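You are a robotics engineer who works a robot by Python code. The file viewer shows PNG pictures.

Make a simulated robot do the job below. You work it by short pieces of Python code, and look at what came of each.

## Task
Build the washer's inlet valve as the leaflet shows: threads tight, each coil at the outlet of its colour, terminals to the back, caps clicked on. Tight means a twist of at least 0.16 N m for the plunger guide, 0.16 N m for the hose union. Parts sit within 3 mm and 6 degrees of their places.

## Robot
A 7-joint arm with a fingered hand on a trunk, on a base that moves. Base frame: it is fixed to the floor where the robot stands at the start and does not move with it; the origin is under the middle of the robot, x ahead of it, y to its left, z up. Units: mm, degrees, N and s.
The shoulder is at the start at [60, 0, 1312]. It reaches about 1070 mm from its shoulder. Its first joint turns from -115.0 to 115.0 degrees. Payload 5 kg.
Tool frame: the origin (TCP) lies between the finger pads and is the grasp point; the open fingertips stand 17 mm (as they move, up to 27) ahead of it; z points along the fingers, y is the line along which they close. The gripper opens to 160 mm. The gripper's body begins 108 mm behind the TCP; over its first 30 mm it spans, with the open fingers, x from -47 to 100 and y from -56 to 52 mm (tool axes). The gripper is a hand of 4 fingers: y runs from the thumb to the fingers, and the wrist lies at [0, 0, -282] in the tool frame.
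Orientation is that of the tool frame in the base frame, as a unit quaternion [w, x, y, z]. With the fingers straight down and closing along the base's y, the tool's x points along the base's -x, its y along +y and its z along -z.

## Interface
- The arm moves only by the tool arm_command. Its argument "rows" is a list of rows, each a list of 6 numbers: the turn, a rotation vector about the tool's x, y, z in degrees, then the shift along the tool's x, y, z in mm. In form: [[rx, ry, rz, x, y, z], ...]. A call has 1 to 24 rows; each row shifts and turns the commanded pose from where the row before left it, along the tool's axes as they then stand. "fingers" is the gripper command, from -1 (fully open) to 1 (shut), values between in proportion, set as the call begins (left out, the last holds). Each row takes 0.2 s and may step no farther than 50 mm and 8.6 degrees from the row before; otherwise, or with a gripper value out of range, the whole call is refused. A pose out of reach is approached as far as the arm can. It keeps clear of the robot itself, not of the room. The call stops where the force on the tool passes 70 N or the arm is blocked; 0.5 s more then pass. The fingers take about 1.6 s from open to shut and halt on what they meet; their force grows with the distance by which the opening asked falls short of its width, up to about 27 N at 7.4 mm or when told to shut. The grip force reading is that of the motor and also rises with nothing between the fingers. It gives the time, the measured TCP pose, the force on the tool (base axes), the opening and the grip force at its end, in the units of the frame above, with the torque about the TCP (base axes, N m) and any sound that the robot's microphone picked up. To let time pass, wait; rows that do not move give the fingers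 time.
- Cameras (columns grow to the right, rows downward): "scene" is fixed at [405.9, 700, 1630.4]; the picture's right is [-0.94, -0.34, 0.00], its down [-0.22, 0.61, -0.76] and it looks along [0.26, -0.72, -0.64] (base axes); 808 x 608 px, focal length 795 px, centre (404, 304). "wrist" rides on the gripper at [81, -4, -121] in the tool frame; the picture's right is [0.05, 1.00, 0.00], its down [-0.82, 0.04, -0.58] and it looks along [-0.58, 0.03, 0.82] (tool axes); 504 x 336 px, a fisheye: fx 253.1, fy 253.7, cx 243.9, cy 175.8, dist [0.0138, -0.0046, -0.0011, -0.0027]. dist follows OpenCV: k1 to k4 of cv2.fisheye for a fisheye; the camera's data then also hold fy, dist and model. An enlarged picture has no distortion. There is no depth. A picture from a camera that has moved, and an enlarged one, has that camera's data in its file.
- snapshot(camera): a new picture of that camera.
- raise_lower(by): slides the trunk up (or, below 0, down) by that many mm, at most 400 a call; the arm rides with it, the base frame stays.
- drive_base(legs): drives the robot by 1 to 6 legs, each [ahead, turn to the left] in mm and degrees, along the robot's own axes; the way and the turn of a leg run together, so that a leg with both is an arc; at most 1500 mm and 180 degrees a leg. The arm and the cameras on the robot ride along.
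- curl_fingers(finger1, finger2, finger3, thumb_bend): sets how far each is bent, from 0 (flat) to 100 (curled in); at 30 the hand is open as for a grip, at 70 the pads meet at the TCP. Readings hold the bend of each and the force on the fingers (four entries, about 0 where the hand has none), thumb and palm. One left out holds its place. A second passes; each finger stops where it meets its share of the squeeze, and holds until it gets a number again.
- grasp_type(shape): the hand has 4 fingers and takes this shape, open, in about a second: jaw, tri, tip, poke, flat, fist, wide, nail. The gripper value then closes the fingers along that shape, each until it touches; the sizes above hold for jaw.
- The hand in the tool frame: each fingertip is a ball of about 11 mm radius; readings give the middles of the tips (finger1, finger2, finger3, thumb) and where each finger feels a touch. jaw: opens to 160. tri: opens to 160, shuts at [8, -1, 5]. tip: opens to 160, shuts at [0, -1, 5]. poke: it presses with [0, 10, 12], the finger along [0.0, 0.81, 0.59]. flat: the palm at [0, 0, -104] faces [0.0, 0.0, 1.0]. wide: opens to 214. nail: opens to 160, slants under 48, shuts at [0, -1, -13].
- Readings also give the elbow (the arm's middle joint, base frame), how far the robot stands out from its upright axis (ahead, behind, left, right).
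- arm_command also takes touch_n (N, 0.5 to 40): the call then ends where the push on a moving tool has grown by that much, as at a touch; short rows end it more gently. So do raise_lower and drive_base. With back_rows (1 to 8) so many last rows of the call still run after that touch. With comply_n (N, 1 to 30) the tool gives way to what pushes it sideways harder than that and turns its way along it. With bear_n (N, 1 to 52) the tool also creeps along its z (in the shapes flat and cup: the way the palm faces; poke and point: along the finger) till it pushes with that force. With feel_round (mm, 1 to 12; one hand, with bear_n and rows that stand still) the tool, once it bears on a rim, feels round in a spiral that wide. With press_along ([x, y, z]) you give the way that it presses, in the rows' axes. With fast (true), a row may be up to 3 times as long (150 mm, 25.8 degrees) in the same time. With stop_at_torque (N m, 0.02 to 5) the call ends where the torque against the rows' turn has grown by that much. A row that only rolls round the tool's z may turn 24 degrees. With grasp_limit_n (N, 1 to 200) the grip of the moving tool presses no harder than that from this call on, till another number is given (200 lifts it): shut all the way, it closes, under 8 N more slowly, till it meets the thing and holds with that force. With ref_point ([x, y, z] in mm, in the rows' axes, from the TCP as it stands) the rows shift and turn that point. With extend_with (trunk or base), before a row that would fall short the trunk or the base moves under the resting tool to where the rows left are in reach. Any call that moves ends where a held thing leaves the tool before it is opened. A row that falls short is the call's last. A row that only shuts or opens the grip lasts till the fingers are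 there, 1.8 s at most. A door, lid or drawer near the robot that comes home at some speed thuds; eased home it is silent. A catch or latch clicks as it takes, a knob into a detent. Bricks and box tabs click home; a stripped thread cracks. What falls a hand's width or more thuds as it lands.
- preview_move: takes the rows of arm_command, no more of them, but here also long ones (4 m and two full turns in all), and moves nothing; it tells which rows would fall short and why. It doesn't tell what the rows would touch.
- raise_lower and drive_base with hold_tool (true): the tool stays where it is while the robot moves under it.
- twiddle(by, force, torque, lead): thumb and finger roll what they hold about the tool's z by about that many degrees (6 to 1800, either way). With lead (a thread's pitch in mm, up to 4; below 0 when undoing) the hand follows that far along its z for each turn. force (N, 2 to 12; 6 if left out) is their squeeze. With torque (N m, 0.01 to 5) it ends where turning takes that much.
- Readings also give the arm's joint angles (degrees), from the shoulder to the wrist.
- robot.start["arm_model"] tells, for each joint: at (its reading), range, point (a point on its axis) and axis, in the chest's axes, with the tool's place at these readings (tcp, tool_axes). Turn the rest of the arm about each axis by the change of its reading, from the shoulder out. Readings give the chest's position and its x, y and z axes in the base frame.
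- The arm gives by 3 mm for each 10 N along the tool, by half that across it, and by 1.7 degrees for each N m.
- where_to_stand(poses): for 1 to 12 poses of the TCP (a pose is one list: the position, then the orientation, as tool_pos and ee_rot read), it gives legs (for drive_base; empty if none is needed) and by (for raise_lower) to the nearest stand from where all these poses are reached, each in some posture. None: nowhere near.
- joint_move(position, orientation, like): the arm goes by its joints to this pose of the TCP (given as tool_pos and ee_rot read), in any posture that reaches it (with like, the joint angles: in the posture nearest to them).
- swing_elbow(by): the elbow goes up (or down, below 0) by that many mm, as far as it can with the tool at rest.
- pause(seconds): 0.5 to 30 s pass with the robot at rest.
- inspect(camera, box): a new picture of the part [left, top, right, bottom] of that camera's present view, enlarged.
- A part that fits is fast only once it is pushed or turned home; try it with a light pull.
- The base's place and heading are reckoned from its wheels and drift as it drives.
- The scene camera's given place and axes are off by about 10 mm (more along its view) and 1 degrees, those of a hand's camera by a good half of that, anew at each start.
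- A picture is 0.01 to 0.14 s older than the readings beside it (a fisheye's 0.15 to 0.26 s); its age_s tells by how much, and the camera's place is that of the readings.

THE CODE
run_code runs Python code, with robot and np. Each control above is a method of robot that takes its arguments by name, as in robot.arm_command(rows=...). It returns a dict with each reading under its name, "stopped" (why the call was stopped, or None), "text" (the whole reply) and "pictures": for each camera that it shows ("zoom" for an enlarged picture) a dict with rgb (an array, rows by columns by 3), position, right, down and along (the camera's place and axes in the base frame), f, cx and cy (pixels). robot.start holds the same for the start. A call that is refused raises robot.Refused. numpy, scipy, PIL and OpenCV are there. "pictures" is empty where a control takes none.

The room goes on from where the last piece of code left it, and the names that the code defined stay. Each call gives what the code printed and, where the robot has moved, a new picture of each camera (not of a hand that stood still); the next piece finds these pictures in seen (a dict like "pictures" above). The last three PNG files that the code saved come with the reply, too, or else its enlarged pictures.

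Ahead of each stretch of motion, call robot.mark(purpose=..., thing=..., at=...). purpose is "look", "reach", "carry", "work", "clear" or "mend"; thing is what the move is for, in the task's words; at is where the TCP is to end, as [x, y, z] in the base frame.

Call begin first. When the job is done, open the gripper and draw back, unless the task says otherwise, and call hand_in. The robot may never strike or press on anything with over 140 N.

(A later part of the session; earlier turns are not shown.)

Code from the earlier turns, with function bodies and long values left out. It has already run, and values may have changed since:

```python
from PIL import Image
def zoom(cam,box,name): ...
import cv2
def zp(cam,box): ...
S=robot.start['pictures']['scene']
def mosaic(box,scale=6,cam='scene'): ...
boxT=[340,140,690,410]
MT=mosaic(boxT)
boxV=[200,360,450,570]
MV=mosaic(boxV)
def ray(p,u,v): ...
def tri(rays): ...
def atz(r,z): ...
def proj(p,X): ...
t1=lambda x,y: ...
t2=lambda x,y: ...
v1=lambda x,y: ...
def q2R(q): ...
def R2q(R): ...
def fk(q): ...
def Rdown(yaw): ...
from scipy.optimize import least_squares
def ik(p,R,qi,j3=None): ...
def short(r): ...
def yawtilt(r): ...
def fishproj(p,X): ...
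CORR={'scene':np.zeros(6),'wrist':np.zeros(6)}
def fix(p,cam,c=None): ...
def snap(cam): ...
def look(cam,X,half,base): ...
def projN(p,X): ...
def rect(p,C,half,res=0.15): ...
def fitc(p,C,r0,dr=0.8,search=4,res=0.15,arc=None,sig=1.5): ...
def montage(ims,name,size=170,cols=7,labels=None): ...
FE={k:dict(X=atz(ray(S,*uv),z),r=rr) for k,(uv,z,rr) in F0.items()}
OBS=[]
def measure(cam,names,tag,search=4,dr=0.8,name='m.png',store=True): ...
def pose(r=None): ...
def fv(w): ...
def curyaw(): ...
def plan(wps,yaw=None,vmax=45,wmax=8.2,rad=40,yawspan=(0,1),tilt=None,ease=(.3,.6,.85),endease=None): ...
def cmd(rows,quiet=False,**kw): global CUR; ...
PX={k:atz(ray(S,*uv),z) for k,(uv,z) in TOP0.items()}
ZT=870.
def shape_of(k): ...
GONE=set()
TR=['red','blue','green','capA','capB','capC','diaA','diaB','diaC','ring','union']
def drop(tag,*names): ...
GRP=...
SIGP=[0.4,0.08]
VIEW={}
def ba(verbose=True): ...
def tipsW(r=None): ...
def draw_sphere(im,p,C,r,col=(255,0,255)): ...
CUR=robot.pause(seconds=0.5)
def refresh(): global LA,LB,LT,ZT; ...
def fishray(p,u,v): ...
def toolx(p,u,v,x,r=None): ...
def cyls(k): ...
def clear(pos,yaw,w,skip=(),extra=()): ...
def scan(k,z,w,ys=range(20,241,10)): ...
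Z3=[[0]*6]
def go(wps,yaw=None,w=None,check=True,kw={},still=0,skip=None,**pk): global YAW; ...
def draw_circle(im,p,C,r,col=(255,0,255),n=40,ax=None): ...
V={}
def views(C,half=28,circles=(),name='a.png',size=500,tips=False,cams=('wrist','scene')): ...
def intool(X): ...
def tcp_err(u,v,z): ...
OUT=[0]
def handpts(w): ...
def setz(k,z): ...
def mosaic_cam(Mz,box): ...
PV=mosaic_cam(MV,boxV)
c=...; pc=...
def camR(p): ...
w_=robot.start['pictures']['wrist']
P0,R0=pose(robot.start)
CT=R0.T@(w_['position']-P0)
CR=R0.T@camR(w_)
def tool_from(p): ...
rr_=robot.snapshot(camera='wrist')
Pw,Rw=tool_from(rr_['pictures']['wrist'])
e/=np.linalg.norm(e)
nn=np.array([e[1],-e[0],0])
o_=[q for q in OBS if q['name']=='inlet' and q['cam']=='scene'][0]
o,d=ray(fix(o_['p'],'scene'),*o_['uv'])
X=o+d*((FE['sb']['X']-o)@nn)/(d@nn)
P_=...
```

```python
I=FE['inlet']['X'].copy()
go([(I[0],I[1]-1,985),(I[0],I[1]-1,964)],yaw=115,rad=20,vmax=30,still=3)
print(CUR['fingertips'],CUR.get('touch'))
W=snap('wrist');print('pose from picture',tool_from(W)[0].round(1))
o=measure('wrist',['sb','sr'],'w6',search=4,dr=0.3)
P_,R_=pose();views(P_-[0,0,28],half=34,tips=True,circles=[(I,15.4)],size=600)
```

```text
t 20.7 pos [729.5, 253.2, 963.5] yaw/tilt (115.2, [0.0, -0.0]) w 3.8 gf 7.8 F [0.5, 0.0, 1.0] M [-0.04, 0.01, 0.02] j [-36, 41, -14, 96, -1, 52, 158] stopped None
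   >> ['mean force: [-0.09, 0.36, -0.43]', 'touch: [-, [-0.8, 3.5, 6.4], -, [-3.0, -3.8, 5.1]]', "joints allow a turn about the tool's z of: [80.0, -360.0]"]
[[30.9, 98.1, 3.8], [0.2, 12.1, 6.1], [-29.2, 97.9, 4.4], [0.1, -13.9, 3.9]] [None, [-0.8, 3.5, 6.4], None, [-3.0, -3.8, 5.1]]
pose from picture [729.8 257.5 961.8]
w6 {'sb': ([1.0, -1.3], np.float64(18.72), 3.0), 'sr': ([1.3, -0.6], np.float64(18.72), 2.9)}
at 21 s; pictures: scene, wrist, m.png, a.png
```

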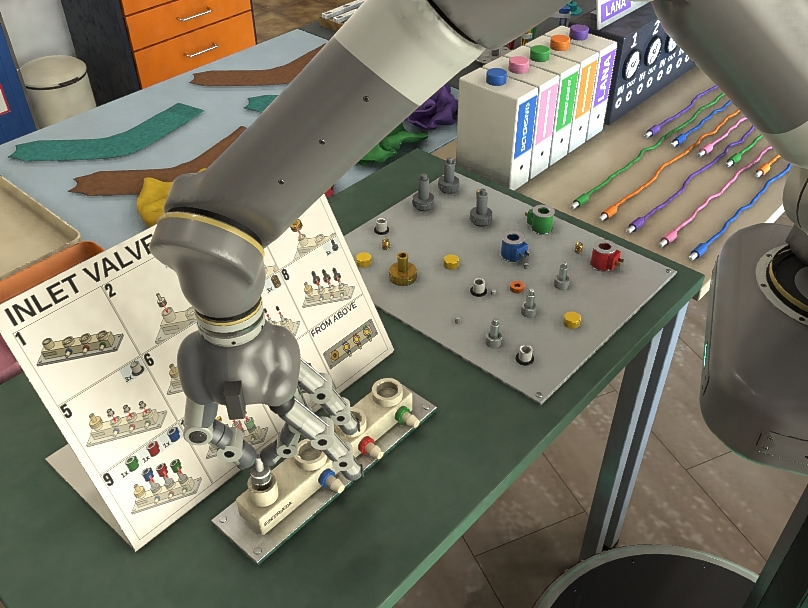

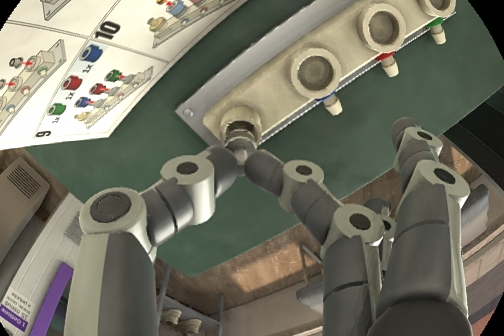

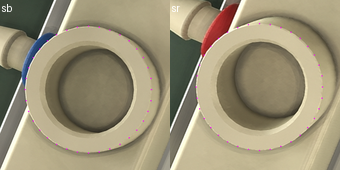

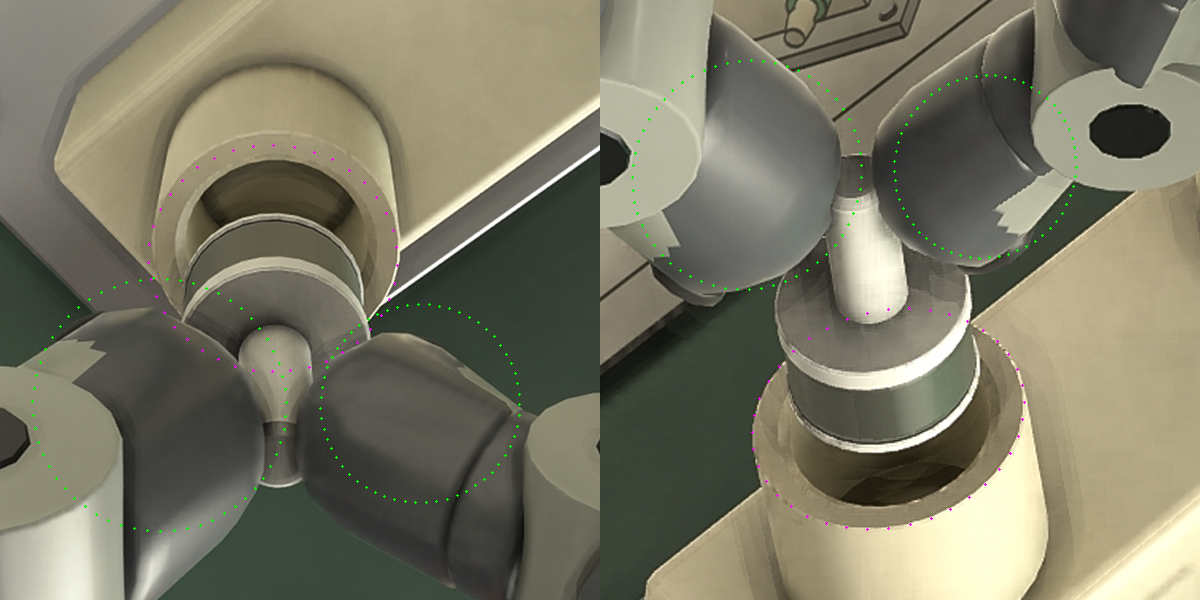

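```python
CT=np.array([81,-4,-121.])
RD={'w0':(211.3,-471.5,1020.4),'w1':(489.8,-375.0,1008.2),'w3':(718.1,-298.6,949.2),'w4':(637.0,-317.1,898.7),'w5':(701.7,177.0,985.6),'w6':(729.5,253.2,963.5)}
print('start',tool_from(robot.start['pictures']['wrist'])[0]-robot.start['tool_pos'])
for t,rd in RD.items():
    p=[o for o in OBS if o['tag']==t][0]['p'];P,R=tool_from(p)
    print(t,(P-rd).round(1),(R.T@(P-rd)).round(1),np.degrees(R[:2,2]).round(2),round(np.degrees(np.arctan2(R[1,1],R[0,1]))-90,2))
q=np.array(CUR['joint angles']);p,R,_=fk(q);print('fk',np.array(CUR['chest position'])+np.array(CUR['chest axes']).T@p)
```

```text
start [-0.1         1.05799224 -0.30775799]
w0 [-2.   0.7 -1.5] [2.  0.8 1.5] [ 0.07 -0.14] 0.31
w1 [-0.3  2.2  0.1] [-0.6  2.2 -0.1] [0.17 0.42] 25.16
w3 [-1.3  2.3  0.6] [-0.7  2.5 -0.6] [ 0.08 -0.14] 45.1
w4 [-1.3  1.3 -1.7] [0.2 1.9 1.7] [ 0.15 -0.31] 38.08
w5 [-1.1  2.8  0.2] [-3.   0.  -0.2] [-0.01  0.31] -250.24
w6 [-0.6  3.8 -2. ] [-3.7 -1.1  2. ] [-0.01  0.03] -244.84
fk [729.34212142 254.02957305 963.54315568]
at 21 s; pictures: none, as the robot has not moved
```

```python
def arc_for(p,C,span=85):
    a=np.degrees(np.arctan2(*(p['position']-C)[[1,0]]));return (a-span,a+span)
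def measure_arc(cam,k,tag,span=85,search=3,dr=0.1,store=True):
    f=FE[k];p=look(cam,f['X'],f['r']+search+4,snap(cam));pc=fix(p,cam)
    c,rr,sc,vis=fitc(pc,f['X'],f['r'],dr,search,arc=arc_for(pc,f['X'],span),res=.1)
    o=dict(cam=cam,tag=tag,name=k,p={a:b for a,b in p.items() if a!='rgb'},uv=proj(pc,c),c=c,r=rr,sc=sc,k=1.5)
    if store: OBS.append(o)
    print(k,(c-f['X']).round(2),round(rr,2),round(float(sc),1));return vis
for k in('sb','sr','sg'): FE[k]['r']=18.75
vis=measure_arc('wrist','inlet','w6',span=110,dr=.2)
ba()
for t,v in VIEW.items(): print(t,np.degrees(v[:3]).round(2),v[3:].round(1))
LIVE=[np.zeros(6)]
_fix0=fix
def fixl(p,cam): return _fix0(p,cam,CORR[cam]+(LIVE[0] if cam=='wrist' else 0))
def ring3d(C,r,span=85,search=3,dr=0.1,cams=('wrist','scene'),vis=None,res=.08,sig=1.5):
    rays=[];out=[]
    for cam in cams:
        pc=fixl(look(cam,C,r+search+4,snap(cam)),cam)
        c,rr,sc,v=fitc(pc,C,r,dr,search,arc=None if span>=180 else arc_for(pc,np.array(C),span),res=res,sig=sig)
        d=c-pc['position'];rays.append((pc['position'],d/np.linalg.norm(d)));out.append((c.round(2).tolist(),round(float(rr),2),round(float(sc),1)))
        if vis is not None: vis.append(v)
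    if len(rays)>1: x,e=tri(rays);print('ring',x.round(2),'miss',round(2*e[0],2),out);return x
    print(out);return c
LIVE[0]=VIEW['w6']
I=FE['inlet']['X'].copy();vv=[vis]
b=ring3d([I[0]-1,I[1]+1,925],10.7,search=2.5,vis=vv)
t=ring3d([I[0]-1,I[1]+1,939],10.7,span=70,search=2.5,vis=vv)
montage(vv,'m.png',size=240)
```

```text
inlet [ 0.33 -1.43  0.  ] 15.35 2.1
scene [-0.41  0.11  0.58] [-1.1  6.1 -4.5] sd [0.21 0.31 0.25] [5.4 5.2 7.2]
wrist [ 0.67 -0.33  0.13] [ 1.3  0.8 -0.7] sd [0.16 0.22 0.29] [3.3 3.7 3.8]
{'blue': [582.0, -307.1, 895.9], 'capA': [666.0, -251.4, 872.2], 'capB': [798.3, -212.5, 872.2], 'capC': [462.5, -176.1, 872.3], 'diaA': [607.8, -201.6, 879.3], 'diaB': [802.2, -303.6, 879.3], 'diaC': [509.7, -81.4, 879.3], 'green': [551.9, -395.3, 895.9], 'inlet': [730.9, 257.0, 918.7], 'red': [442.8, -329.0, 895.9], 'ring': [554.4, -226.8, 867.9], 'sb': [703.9, 192.4, 906.6], 'sg': [653.2, 72.6, 906.6], 'sr': [678.6, 132.6, 906.6], 'union': [727.6, -197.5, 902.9]}
sd [3.5 2.9 4.3] rms 0.13 worst [('w1', 'capB', 0.3), ('w0', 'union', 0.3), ('w1', 'union', 0.3), ('w0', 'capB', 0.3), ('w0', 'green', 0.3)]
w0 [-0.01  0.01  0.01] [ 0.1  0.  -0. ]
w1 [ 0.06 -0.02  0.03] [-0.1 -0.7 -0.3]
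w2 [-0.03 -0.   -0.03] [0.  0.1 0.1]
w3 [-0.02 -0.02 -0.03] [ 0.2 -0.1  0.5]
w4 [-0.03  0.   -0.01] [-0.2  0.9  0.1]
w5 [ 0.04  0.02 -0.  ] [ 0.2 -0.8 -0.1]
w6 [-0.02  0.    0.01] [-0.1  0.8 -0.2]
ring [730.06 257.9  927.69] miss 0.78 [([729.78, 259.37, 925.0], 10.82, 4.5), ([730.96, 255.99, 925.0], 10.64, 4.7)]
ring [729.82 257.81 939.34] miss 0.82 [([730.08, 258.21, 939.0], 10.8, 4.1), ([729.62, 257.39, 939.0], 10.78, 4.4)]
at 21 s; pictures: m.png
```

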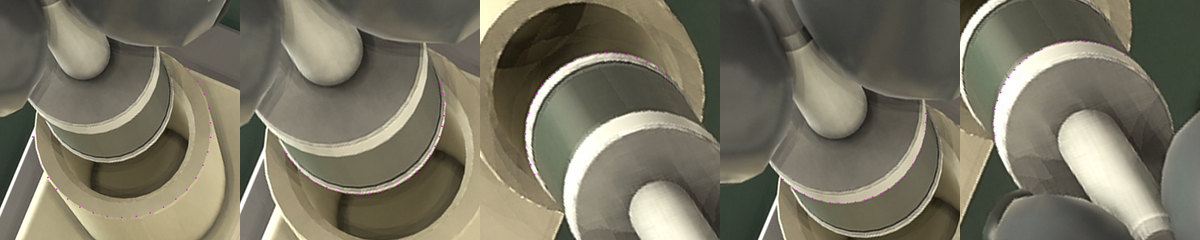

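```python
def rel(*ds,still=0,**kw):
    """rows of shifts given in base axes"""
    R=pose()[1];return cmd([[0,0,0]+[float(x) for x in R.T@np.array(d,float)] for d in ds]+Z3*still,**kw)
robot.mark(purpose='carry',thing='filter',at=[730.3,252.3,937.5])
rel((0.8,-0.9,-4),(0,0,-5),(0,0,-5),(0,0,-5),(0,0,-4),(0,0,-3),touch_n=3,still=2)
views(I+[0,0,8],half=30,circles=[(I,15.4)])
```

```text
t 22.7 pos [729.6, 254.6, 937.4] yaw/tilt (115.2, [0.0, -0.0]) w 3.8 gf 7.8 F [0.3, 1.0, 0.6] M [0.01, 0.01, -0.03] j [-36, 44, -13, 96, 1, 49, 158] stopped None
   >> ['mean force: [0.13, -0.1, 0.08]', 'touch: [-, [-1.3, 4.5, 6.0], -, [-2.3, -4.4, 5.0]]', "joints allow a turn about the tool's z of: [80.0, -360.0]"]
at 23 s; pictures: scene, wrist, a.png
```

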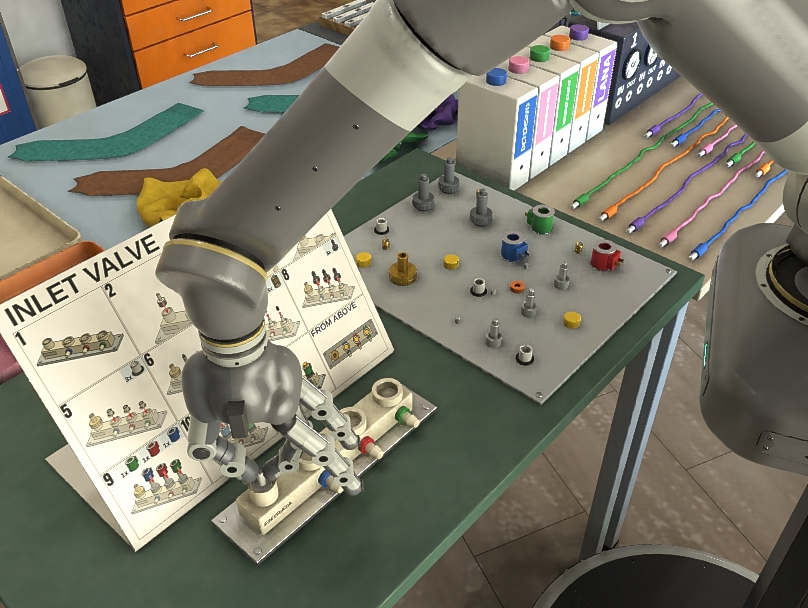

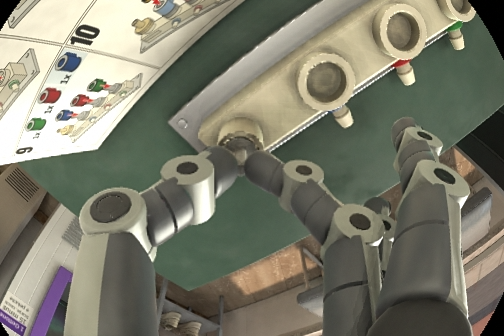

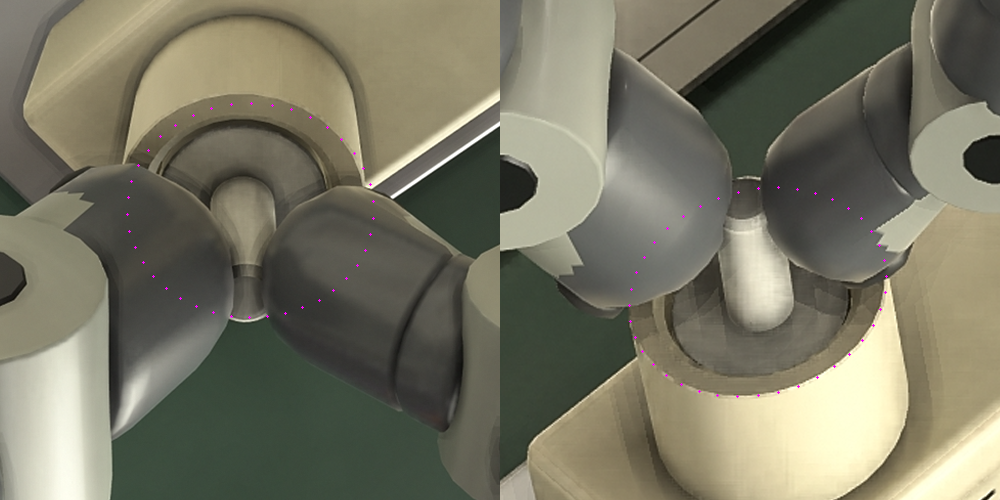

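```python
o=measure('wrist',['sb','sr'],'w7',search=4,dr=0.2,name='/tmp/m.png')
robot.mark(purpose='clear',thing='filter',at=[730,254,965])
cmd(Z3,fingers=fv(30));print(CUR['fingertips'],CUR['bend'])
refresh();OUT[0]=2
scan('ring',ZT+17,34,range(20,260,5))
OUT[0]=0
scan('ring',ZT+17,34,range(20,260,5))
views(I+[0,0,8],half=30,circles=[(I,15.4)])
```

```text
w7 {'sb': ([1.4, -0.7], np.float64(18.96), 2.7), 'sr': ([1.4, -0.8], np.float64(19.0), 3.0)}
t 24.4 pos [729.6, 254.7, 937.4] yaw/tilt (115.2, [0.0, -0.0]) w 29.3 gf 0.0 F [0.2, 1.0, -0.1] M [-0.01, 0.03, 0.0] j [-36, 44, -13, 96, 1, 49, 158] stopped None
   >> ['mean force: [0.22, 0.11, -0.19]', "joints allow a turn about the tool's z of: [80.0, -360.0]"]
[[29.6, 121.5, -11.9], [-0.1, 25.3, 6.4], [-30.3, 119.4, -10.2], [-0.5, -28.3, 4.5]] [3.0, 63.0, 5.0, 63.0]
ring 20:-7plB 25:-10plB 30:-11plB 35:-10plB 40:-10capC 45:-10capC 50:-10capC 55:-3capC 60:6capC 65:1capC 70:-8capC 75:-10capC 80:-10capC 85:-10capC 90:-1capC 95:6plA 100:6diaA 105:3plA 110:1plA 115:-4red 120:-5red 125:-1red 130:5diaA 135:6plA 140:-1red 145:-5red 150:-4red 155:3red 160:4blue 165:-2blue 170:-9blue 175:-12blue 180:-12blue 185:-12blue 190:-12blue 195:-6blue 200:-7plB 205:-9plB 210:-12blue 215:-12blue 220:-12blue 225:-12blue 230:-7blue 235:-7capA 240:-10capA 245:-8capA 250:-2capA 255:5capA
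ring 20:-7plB 25:-10plB 30:-11plB 35:-10plB 40:-8plB 45:-4plB 50:0plB 55:4plB 60:9plB 65:13plB 70:12capC 75:12capC 80:13capC 85:13diaA 90:10diaA 95:8diaA 100:6diaA 105:3plA 110:1plA 115:-4red 120:-5red 125:-1red 130:5diaA 135:7diaA 140:-1red 145:-5red 150:-4red 155:3red 160:8spB 165:7spB 170:10blue 175:8blue 180:6blue 185:4plB 190:0plB 195:-4plB 200:-7plB 205:-9plB 210:-10plB 215:-9plB 220:-7plB 225:-4plB 230:-1plB 235:3plB 240:7plB 245:9capA 250:10capA 255:14capA
at 24 s; pictures: scene, wrist, m.png, a.png
```

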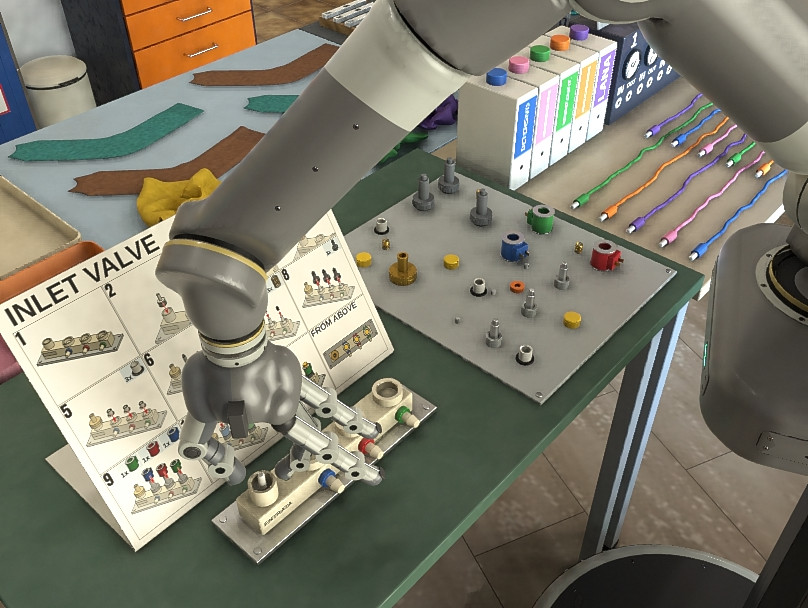

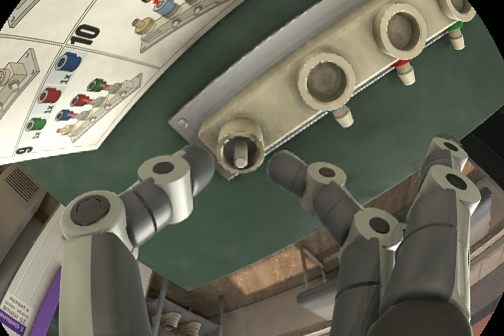

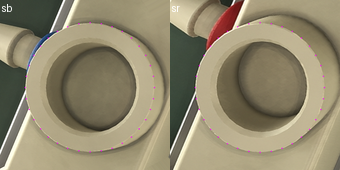

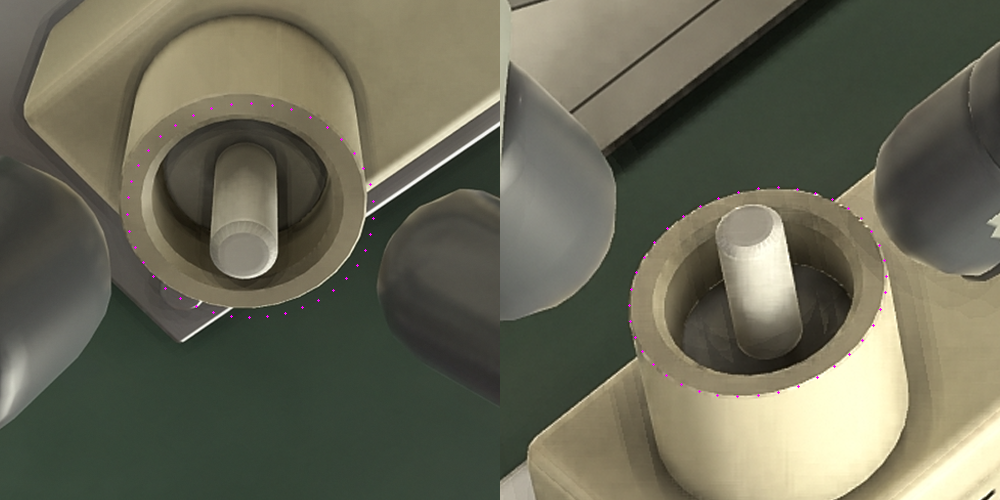

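```python
o=measure('wrist',['inlet'],'w7',search=3,dr=0.2,name='/tmp/m.png')
ba(False);print({k:FE[k]['X'].round(1).tolist() for k in('inlet','sb','sr','sg','ring')},np.degrees(CORR['wrist'][:3]).round(2),CORR['wrist'][3:].round(1))
def tcp_map(p,view):
    return tool_from(p)[0]+camR(p)@view[3:]
for t in('w3','w4','w5','w6','w7'):
    p=[o for o in OBS if o['tag']==t][0]['p'];RD['w7']=(729.6,254.7,937.4);print(t,tcp_map(p,VIEW[t]).round(1),(tcp_map(p,VIEW[t])-RD[t]).round(1))
LIVE[0]=VIEW['w7'];I=FE['inlet']['X'].copy()
STEM=ring3d([I[0],I[1],930],2.9,span=180,search=2,dr=.3)
refresh();X=PX['ring']
robot.mark(purpose='reach',thing='orange ring',at=[X[0],X[1],877])
P_=pose()[0]
go([P_+[0,0,45],(600,-20,985),(X[0]+.5,X[1]-1.5,960),(X[0]+.5,X[1]-1.5,887)],yaw=97,w=34,rad=[30,150,50],still=3,skip=('ring',),yawspan=(0.05,.8))
o=measure('wrist',TR,'w8',search=4,dr=0.3)
```

```text
w7 {'inlet': ([1.4, -0.8], np.float64(15.28), 3.0)}
{'inlet': [731.4, 256.9, 918.5], 'sb': [704.4, 192.2, 906.3], 'sr': [679.1, 132.3, 906.3], 'sg': [653.6, 72.4, 906.4], 'ring': [554.6, -226.8, 867.8]} [ 0.67 -0.34  0.13] [ 1.2  0.9 -0.6]
w3 [ 716.8 -296.1  949.4] [-1.3  2.5  0.2]
w4 [ 636.5 -315.4  897.4] [-0.5  1.7 -1.3]
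w5 [701.1 178.8 985.2] [-0.6  1.8 -0.4]
w6 [729.2 257.2 962.1] [-0.3  4.  -1.4]
w7 [729.7 257.  936.6] [ 0.1  2.3 -0.8]
ring [731.35 256.46 930.78] miss 0.04 [([731.16, 256.91, 930.0], 3.22, 2.7), ([731.7, 255.95, 930.0], 3.1, 2.4)]
clearance (9, 'plA', 15) of 16
t 28.4 pos [554.8, -228.2, 887.0] yaw/tilt (96.9, [-0.24, -0.1]) w 32.6 gf 0.0 F [-0.4, 0.3, -0.5] M [0.0, 0.0, 0.01] j [20, 36, -15, 127, 19, 24, 112] stopped None
   >> ['mean force: [0.14, -0.11, -0.11]', "joints allow a turn about the tool's z of: [120.0, -350.0]"]
w8 {'red': ([3.0, -1.0], np.float64(9.79), 4.7), 'blue': ([3.7, -1.2], np.float64(9.98), 4.3), 'capA': ([4.1, -1.1], np.float64(12.0), 2.9), 'capC': ([3.9, -1.1], np.float64(11.55), 1.4), 'diaA': ([-1.5, -4.1], np.float64(6.1), 1.3), 'diaC': ([3.6, -1.2], np.float64(6.25), 3.5), 'ring': ([3.6, -1.1], np.float64(10.84), 2.6), 'union': ([-0.3, -3.8], np.float64(8.65), 2.1)}
at 28 s; pictures: scene, wrist, m.png, m.png
```

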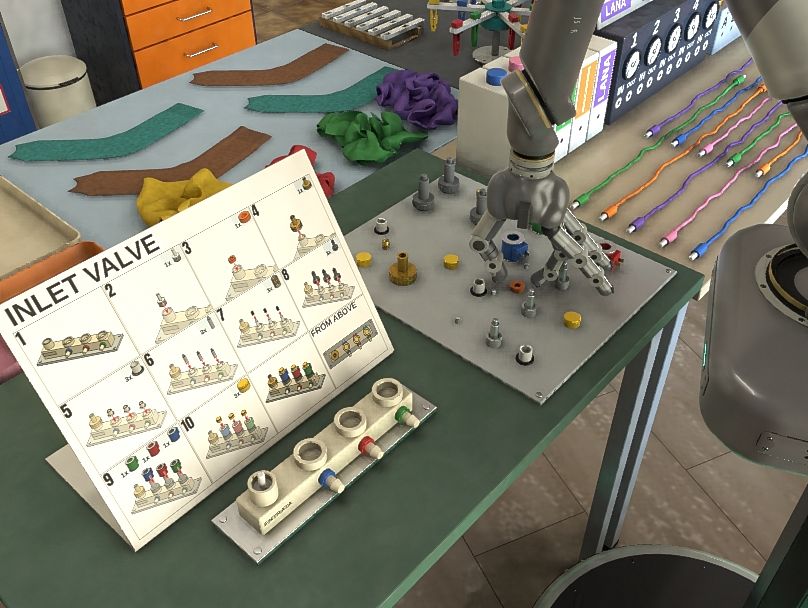

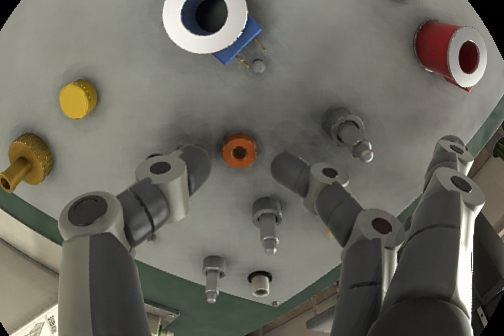

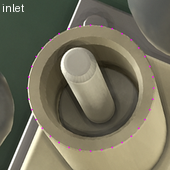

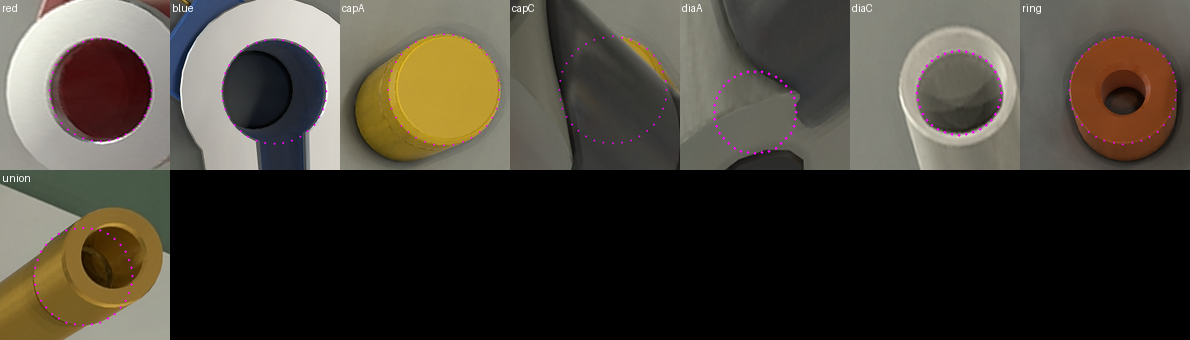

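```python
drop('w8','capC','diaA','union');ba()
RD['w8']=tuple(CUR['tool_pos'])
for t in RD:
    p=[o for o in OBS if o['tag']==t][0]['p'];print(t,VIEW[t][3:].round(1),tcp_map(p,VIEW[t]).round(1),(tcp_map(p,VIEW[t])-RD[t]).round(1))
LIVE[0]=VIEW['w8'];refresh()
def mpose():
    """tool pose in the map, from the hand camera's place"""
    p=snap('wrist');return tcp_map(p,LIVE[0]),tool_from(p)[1]
def views(C,half=28,circles=(),name='a.png',size=500,tips=False,cams=('wrist','scene')):
    ims=[];C=np.array(C,float);Pm,Rm=mpose()
    for cam in cams:
        b=snap(cam);p=look(cam,C,half,b);pc=fixl(p,cam);H,Wd=p['rgb'].shape[:2]
        uv=proj(pc,C);D=np.linalg.norm(C-pc['position']);h=half*pc['f']/D/max(((C-pc['position'])@pc['along'])/D,.5)
        s=size/(2*h);M=np.array([[s,0,size/2-s*(uv[0]-.5)-.5],[0,s,size/2-s*(uv[1]-.5)-.5]])
        q=dict(pc);q['rgb']=cv2.warpAffine(p['rgb'],M,(size,size),flags=cv2.INTER_CUBIC);q['f']=pc['f']*s;q['cx']=(pc['cx']-uv[0])*s+size/2;q['cy']=(pc['cy']-uv[1])*s+size/2
        V[cam]=q;im=q['rgb'].copy()
        for i,c in enumerate(circles): draw_circle(im,q,c[0],c[1],[(255,0,255),(0,255,255),(255,60,0),(0,0,255)][i%4])
        if tips:
            T=np.array(CUR['fingertips'])@Rm.T+Pm
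            for i,rr in((3,12.5),(1,10)): draw_sphere(im,q,T[i],rr,(0,255,0))
        ims.append(im)
    Image.fromarray(np.hstack(ims)).save(name)
Pm,Rm=mpose();print('ring in tool',Rm.T@(PX['ring']-Pm),CUR['fingertips'],ZT)
views(Pm-[0,0,10],half=42,tips=True,circles=[(PX['ring'],10.8)],size=700)
```

```text
scene [-0.36 -0.14  0.37] [ 2.2  8.1 -3.6] sd [0.19 0.23 0.16] [4.2 4.8 5.1]
wrist [ 0.65 -0.17 -0.12] [1.6 4.  1.1] sd [0.14 0.16 0.19] [1.4 2.9 3.6]
{'blue': [584.3, -304.6, 896.7], 'capA': [667.8, -248.6, 873.0], 'capB': [799.5, -209.1, 873.0], 'capC': [464.4, -174.5, 873.0], 'diaA': [609.4, -199.2, 880.0], 'diaB': [803.9, -300.0, 880.1], 'diaC': [510.9, -79.9, 880.0], 'green': [554.7, -392.7, 896.7], 'inlet': [729.2, 259.3, 919.6], 'red': [445.5, -327.0, 896.7], 'ring': [556.3, -224.7, 868.6], 'sb': [702.7, 194.7, 907.7], 'sg': [652.8, 75.2, 907.7], 'sr': [677.8, 135.0, 907.7], 'union': [728.9, -194.5, 903.6]}
sd [1.5 1.6 4.5] rms 0.14 worst [('w0', 'diaB', 0.4), ('w0', 'union', 0.3), ('w1', 'capB', 0.3), ('w1', 'union', 0.3), ('w0', 'green', 0.3)]
w0 [ 0.1  0.1 -0. ] [ 209.4 -470.7 1018.9] [-1.9  0.8 -1.5]
w1 [-0.2 -0.7 -0.2] [ 488.9 -373.2 1008. ] [-0.9  1.8 -0.2]
w3 [ 0.2 -0.1  0.5] [ 716.8 -296.   949.4] [-1.3  2.6  0.2]
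w4 [-0.2  1.   0. ] [ 636.5 -315.4  897.5] [-0.5  1.7 -1.2]
w5 [-0.3 -1.4 -0.3] [701.4 178.7 985.2] [-0.3  1.7 -0.4]
w6 [-0.3  0.3 -0.5] [729.2 257.1 962.1] [-0.3  3.9 -1.4]
w7 [0.5 0.6 0.2] [729.7 257.  936.8] [ 0.1  2.3 -0.6]
w8 [0.4 0.  0.3] [ 555.6 -227.   885.5] [ 0.8  1.2 -1.5]
ring in tool [-2.2481001  -0.98724074 16.81666101] [[29.9, 122.6, -12.9], [0.1, 27.3, 6.9], [-30.3, 123.7, -15.0], [0.2, -29.7, 3.9]] 860.7270642652159
at 28 s; pictures: a.png
```

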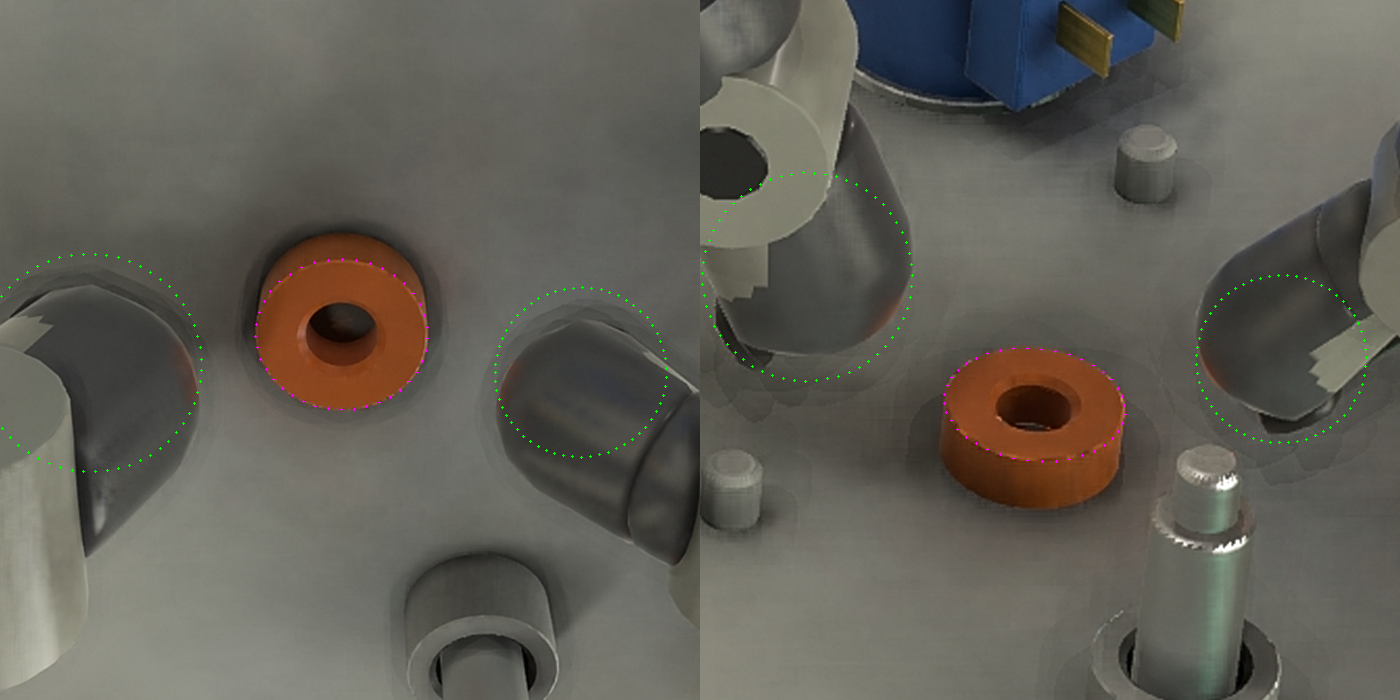

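```python
CAMZ=(CR@CORR['wrist'][3:])[2]+4.5;print(CR@CORR['wrist'][3:])
import inspect as _i
def ba(verbose=True):
    names=sorted({o['name'] for o in OBS});tags=sorted({o['tag'] for o in OBS if o['cam']=='wrist'})
    x0=np.r_[CORR['scene'],CORR['wrist'],np.concatenate([VIEW.get(t,np.zeros(6)) for t in tags]),np.concatenate([FE[k]['X'] for k in names])]
    Z0={k:FE[k]['X'][2] for k in names}
    def f(x,det=False):
        X={k:x[12+6*len(tags)+3*i:][:3] for i,k in enumerate(names)};res=[];D=[];cache={}
        for o in OBS:
            c=x[:6] if o['cam']=='scene' else x[6:12]+x[12+6*tags.index(o['tag']):][:6]
            key=(o['cam'],o['tag'])
            if key not in cache: cache[key]=fix(o['p'],o['cam'],c)
            p=cache[key];q=o['p'];d=p['along']+p['right']*(o['uv'][0]-q['cx'])/q['f']+p['down']*(o['uv'][1]-q['cy'])/q['f'];d=d/np.sqrt(d@d)
            v=X[o['name']]-p['position'];e=v-d*(v@d);dist=np.sqrt(v@v)
            s=(0.15+dist*0.0004 if o['cam']=='wrist' else .25)/max(-d[2],.3)*o.get('k',1)
            res+=list(e/s);D.append((o['tag'],o['name'],np.sqrt(e@e)))
        res+=list(x[:3]/np.radians(1))+list(x[3:6]/np.array([10,10,20]))+list(x[6:9]/np.radians(.6))+list(x[9:12]/5)+[((CR@x[9:12])[2]-CAMZ)/.2]
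        for i in range(len(tags)):
            v=x[12+6*i:][:6];res+=list(v[:3]/np.radians(SIGP[1]))+list(v[3:]/SIGP[0])
        for g in set(GRP.values()):
            ks=[k for k in names if GRP.get(k)==g]
            if ks: zm=np.mean([X[k][2] for k in ks]);res+=[(X[k][2]-zm)/.15 for k in ks]
        res+=[(X[k][2]-Z0[k])/30 for k in names]
        return (X,D) if det else np.array(res)
    sc=np.r_[np.tile([.01,.01,.01,3,3,3],2+len(tags)),np.ones(3*len(names))*3]
    s=least_squares(f,x0,loss='soft_l1',x_scale=sc,max_nfev=40)
    X,D=f(s.x,True);CORR['scene']=s.x[:6].copy();CORR['wrist']=s.x[6:12].copy()
    for i,t in enumerate(tags): VIEW[t]=s.x[12+6*i:][:6].copy()
    for k in names: FE[k]['X']=X[k].copy()
    if verbose:
        print('cam in tool',(CR@CORR['wrist'][3:]).round(1),np.degrees(CORR['wrist'][:3]).round(2),{k:X[k].round(1).tolist() for k in names if k not in GONE})
        print('rms',np.sqrt(np.mean([d[2]**2 for d in D])).round(2),'worst',[(a,b,round(float(c),1)) for a,b,c in sorted(D,key=lambda d:-d[2])[:4]])
ba();LIVE[0]=VIEW['w8'];refresh()
Pm,Rm=mpose();print('ring in tool',Rm.T@(PX['ring']-Pm),Pm,ZT)
# the ring's lower edge gives the tray's height
b=ring3d(PX['ring']-[0,0,8],10.8,span=60,search=1.5)
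views(Pm-[0,0,10],half=42,tips=True,circles=[(PX['ring'],10.8),(b,10.8)],size=500)
```

```text
[-3.80480794  1.81476007 -1.36244219]
cam in tool [-3.8  1.8  3.1] [ 0.65 -0.15 -0.14] {'blue': [584.2, -304.5, 892.2], 'capA': [667.7, -248.5, 868.5], 'capB': [799.4, -208.9, 868.5], 'capC': [464.2, -174.5, 868.5], 'diaA': [609.3, -199.1, 875.5], 'diaB': [803.8, -299.9, 875.6], 'diaC': [510.8, -79.8, 875.5], 'green': [554.7, -392.7, 892.2], 'inlet': [729.1, 259.3, 915.1], 'red': [445.4, -327.0, 892.2], 'ring': [556.2, -224.7, 864.1], 'sb': [702.7, 194.7, 903.1], 'sg': [652.8, 75.0, 903.1], 'sr': [677.8, 134.9, 903.1], 'union': [728.8, -194.4, 899.2]}
rms 0.13 worst [('w0', 'diaB', 0.4), ('w0', 'union', 0.4), ('w1', 'union', 0.3), ('w1', 'capB', 0.3)]
ring in tool [-2.25661557 -0.93752768 21.33050676] [ 555.52831103 -226.98872796  885.44096671] 856.2062781410615
ring [ 556.14 -224.62  856.72] miss 0.05 [([556.12, -224.28, 856.11], 10.84, 2.7), ([556.24, -225.36, 856.11], 10.7, 2.3)]
at 28 s; pictures: a.png
```

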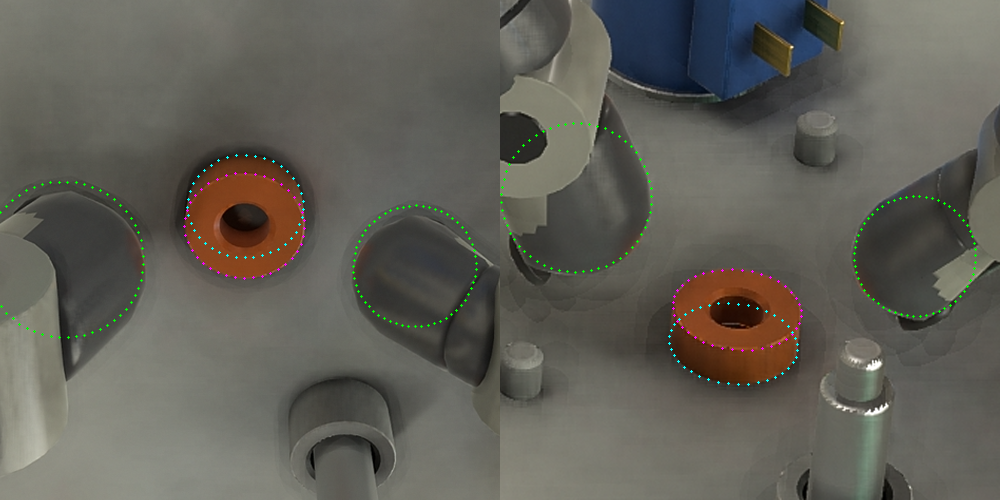

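```python
cmd([[0,0,0,-2.0,0.2,5],[0,0,0,0,0,3],[0,0,0,0,0,2],[0,0,0,0,0,1.5],[0,0,0,0,0,1.2],[0,0,0,0,0,1]]+Z3*2,touch_n=2)
print(CUR['fingertips'],CUR['finger forces'])
Pm,Rm=mpose();print('ring in tool',Rm.T@(PX['ring']-Pm),Pm)
views(PX['ring'],half=36,tips=True,circles=[(PX['ring'],10.8)],size=500)
```

```text
t 30.2 pos [556.4, -227.5, 875.7] yaw/tilt (97.0, [-0.24, -0.1]) w 32.6 gf 0.0 F [-0.4, 0.0, -0.3] M [0.01, -0.01, 0.0] j [21, 37, -14, 126, 20, 22, 111] stopped stopped in row 6: the force on the tool changed by as much as was asked; the commanded pose now lies on the row's line, as far along as the tool got
   >> ["joints allow a turn about the tool's z of: [110.0, -350.0]", "stopped in row 6: the force on the tool changed by as much as was asked; the commanded pose now lies on the row's line, as far along as the tool got"]
[[29.9, 122.6, -12.9], [0.1, 27.3, 6.9], [-30.3, 123.7, -15.0], [0.0, -29.3, 3.9]] [0.0, 0.0, 0.0, 0.0, 0.2, 0.0]
ring in tool [-1.86027066 -1.62736431  9.98542997] [ 554.81300041 -226.71244357  874.0950201 ]
at 30 s; pictures: scene, wrist, a.png
```

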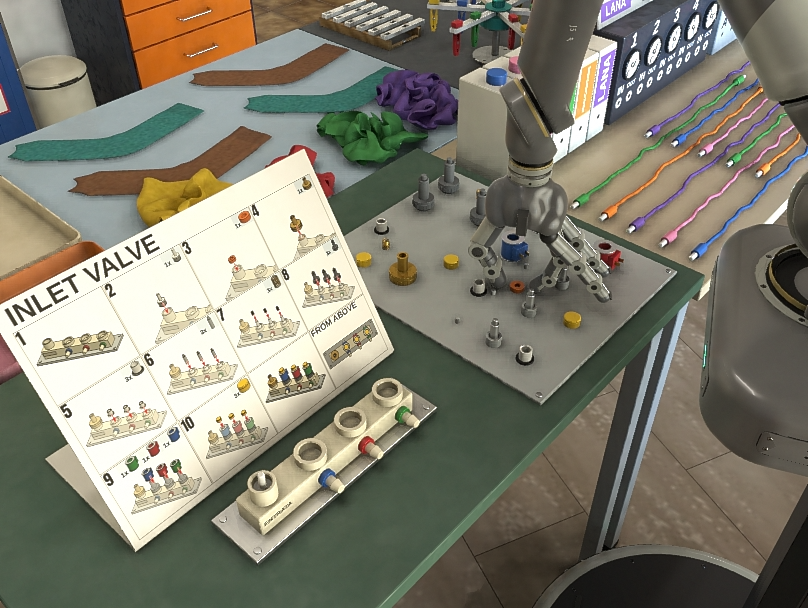

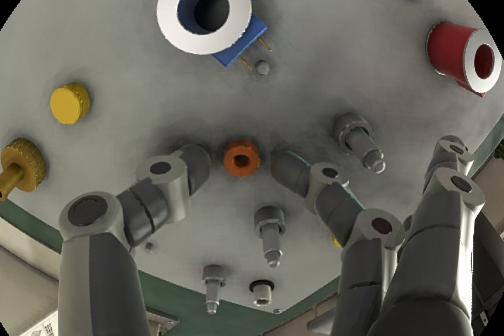

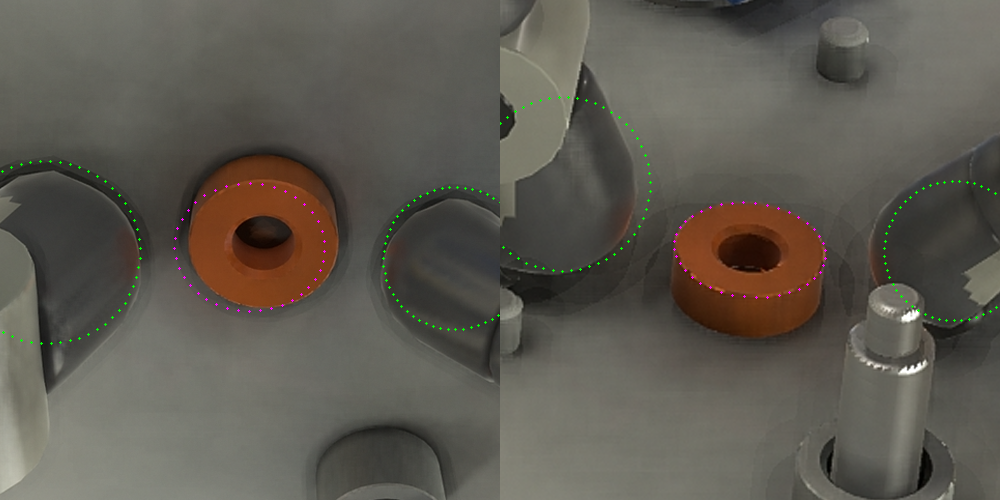

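```python
cmd([[0,0,0,-1.0,0.3,0]])
cmd(Z3,fingers=fv(12),grasp_limit_n=8)
print(CUR['fingertips'],CUR['finger forces'])
robot.mark(purpose='carry',thing='orange ring',at=[729,257,937])
P_,R_=pose();GONE.add('ring')
go([P_+[0,0,40]],vmax=14,still=2)
print(CUR['fingertips'],CUR['finger forces'])
Pm,Rm=mpose();views(Pm-[0,0,10],half=30,tips=True)
```

```text
t 30.8 pos [555.7, -225.2, 874.8] yaw/tilt (96.9, [-0.24, -0.1]) w 32.6 gf 0.1 F [0.6, 0.2, -0.2] M [0.0, -0.04, -0.01] j [21, 37, -14, 127, 20, 22, 112] stopped None
   >> ["joints allow a turn about the tool's z of: [110.0, -360.0]"]
t 32.3 pos [555.8, -225.1, 875.2] yaw/tilt (97.0, [-0.24, -0.1]) w 17.2 gf 4.9 F [0.8, 0.3, 1.7] M [0.03, -0.01, -0.02] j [20, 37, -14, 127, 20, 22, 112] stopped None
   >> ['mean force: [0.23, -0.01, 0.86]', 'touch: [-, [2.4, 8.1, 11.0], -, [2.1, -11.5, 10.5]]', "joints allow a turn about the tool's z of: [110.0, -360.0]"]
[[30.3, 115.6, -6.8], [-0.4, 14.6, 4.9], [-30.3, 114.5, -5.8], [0.0, -20.2, 3.0]] [0.1, 1.9, 0.0, 0.0, 1.8, 0.0]
t 33.4 pos [556.8, -226.1, 882.7] yaw/tilt (97.0, [-0.24, -0.1]) w 9.5 gf 0.0 F [-0.3, 0.4, 0.0] M [0.02, 0.0, 0.01] j [20, 36, -15, 127, 20, 23, 111] stopped stopped in row 4: the held thing left the tool; the commanded pose is now the measured one
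   >> ["joints allow a turn about the tool's z of: [110.0, -350.0]", 'stopped in row 4: the held thing left the tool; the commanded pose is now the measured one']
[[29.7, 117.6, -8.0], [-0.3, 14.8, 5.5], [-29.8, 123.3, -14.5], [0.0, -17.9, 4.3]] [0.0, 0.0, 0.0, 0.0, 0.0, 0.1]
at 33 s; pictures: scene, wrist, a.png
```

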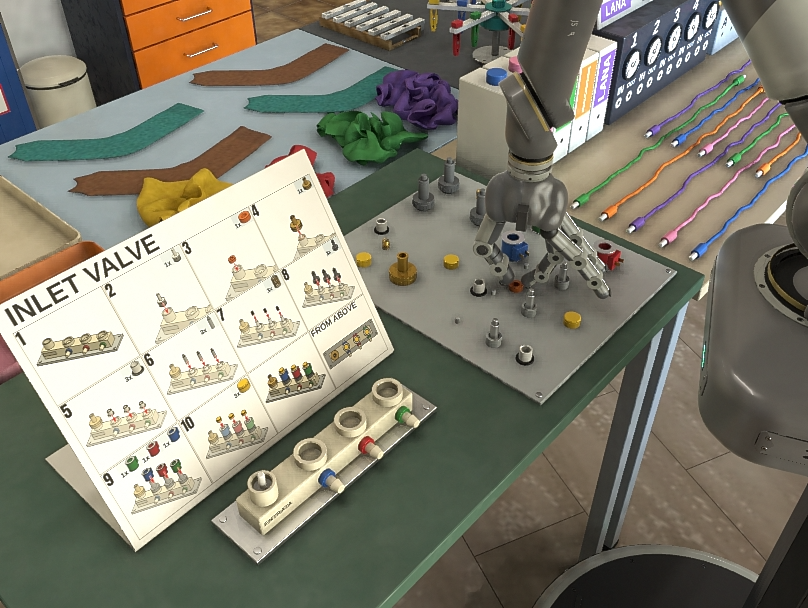

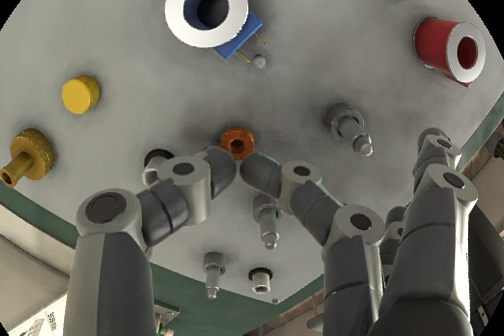

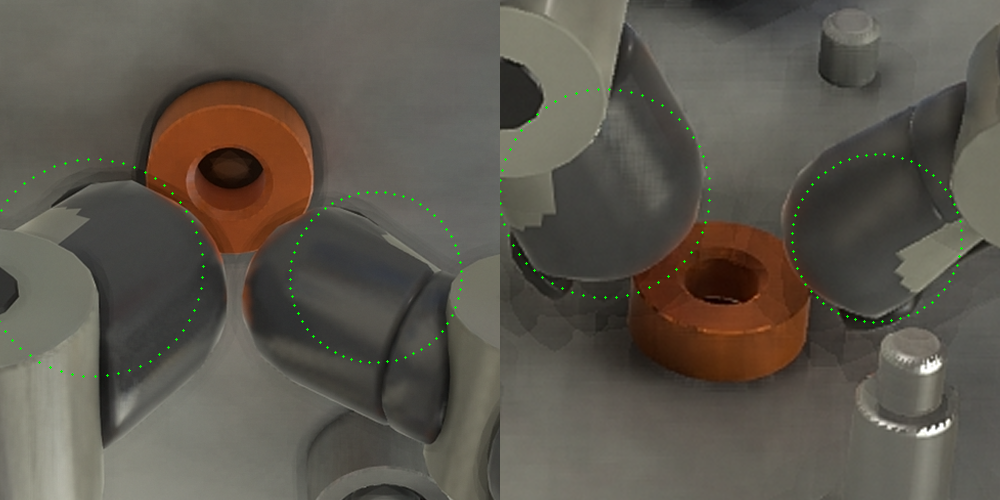

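```python
GONE.discard('ring')
robot.mark(purpose='mend',thing='orange ring',at=[556,-226,925])
P_,R_=pose()
go([(P_[0],P_[1],925)],vmax=25)
CUR=robot.grasp_type(shape='nail');print(CUR['fingertips'],CUR['bend'])
cmd(Z3*2,fingers=fv(33));print(CUR['fingertips'],CUR['bend'])
Pm,Rm=mpose();views(Pm+[0,0,20],half=75,tips=True,size=700)
```

```text
t 34.7 pos [555.8, -225.5, 926.1] yaw/tilt (97.0, [-0.15, -0.17]) w 11.1 gf 0.0 F [-0.4, -0.3, 0.5] M [-0.01, 0.03, -0.01] j [16, 30, -19, 128, 15, 29, 112] stopped None
   >> ["joints allow a turn about the tool's z of: [140.0, -350.0]"]
[[30.0, 123.7, -15.0], [-0.4, 87.8, 7.3], [-29.9, 125.5, -15.7], [-0.2, -86.5, 7.2]] [2.0, 31.0, 1.0, 31.0]
t 38.7 pos [555.7, -225.9, 925.8] yaw/tilt (97.0, [-0.15, -0.17]) w 33.5 gf 0.1 F [-0.2, 0.0, 0.0] M [-0.04, 0.01, 0.01] j [16, 30, -19, 128, 15, 29, 112] stopped None
   >> ['mean force: [0.06, -0.02, 0.06]', "joints allow a turn about the tool's z of: [140.0, -350.0]"]
[[30.0, 123.7, -15.0], [-0.1, 26.1, -10.7], [-29.9, 125.5, -15.7], [0.2, -30.0, -13.4]] [2.0, 66.0, 1.0, 52.0]
at 39 s; pictures: scene, wrist, a.png
```

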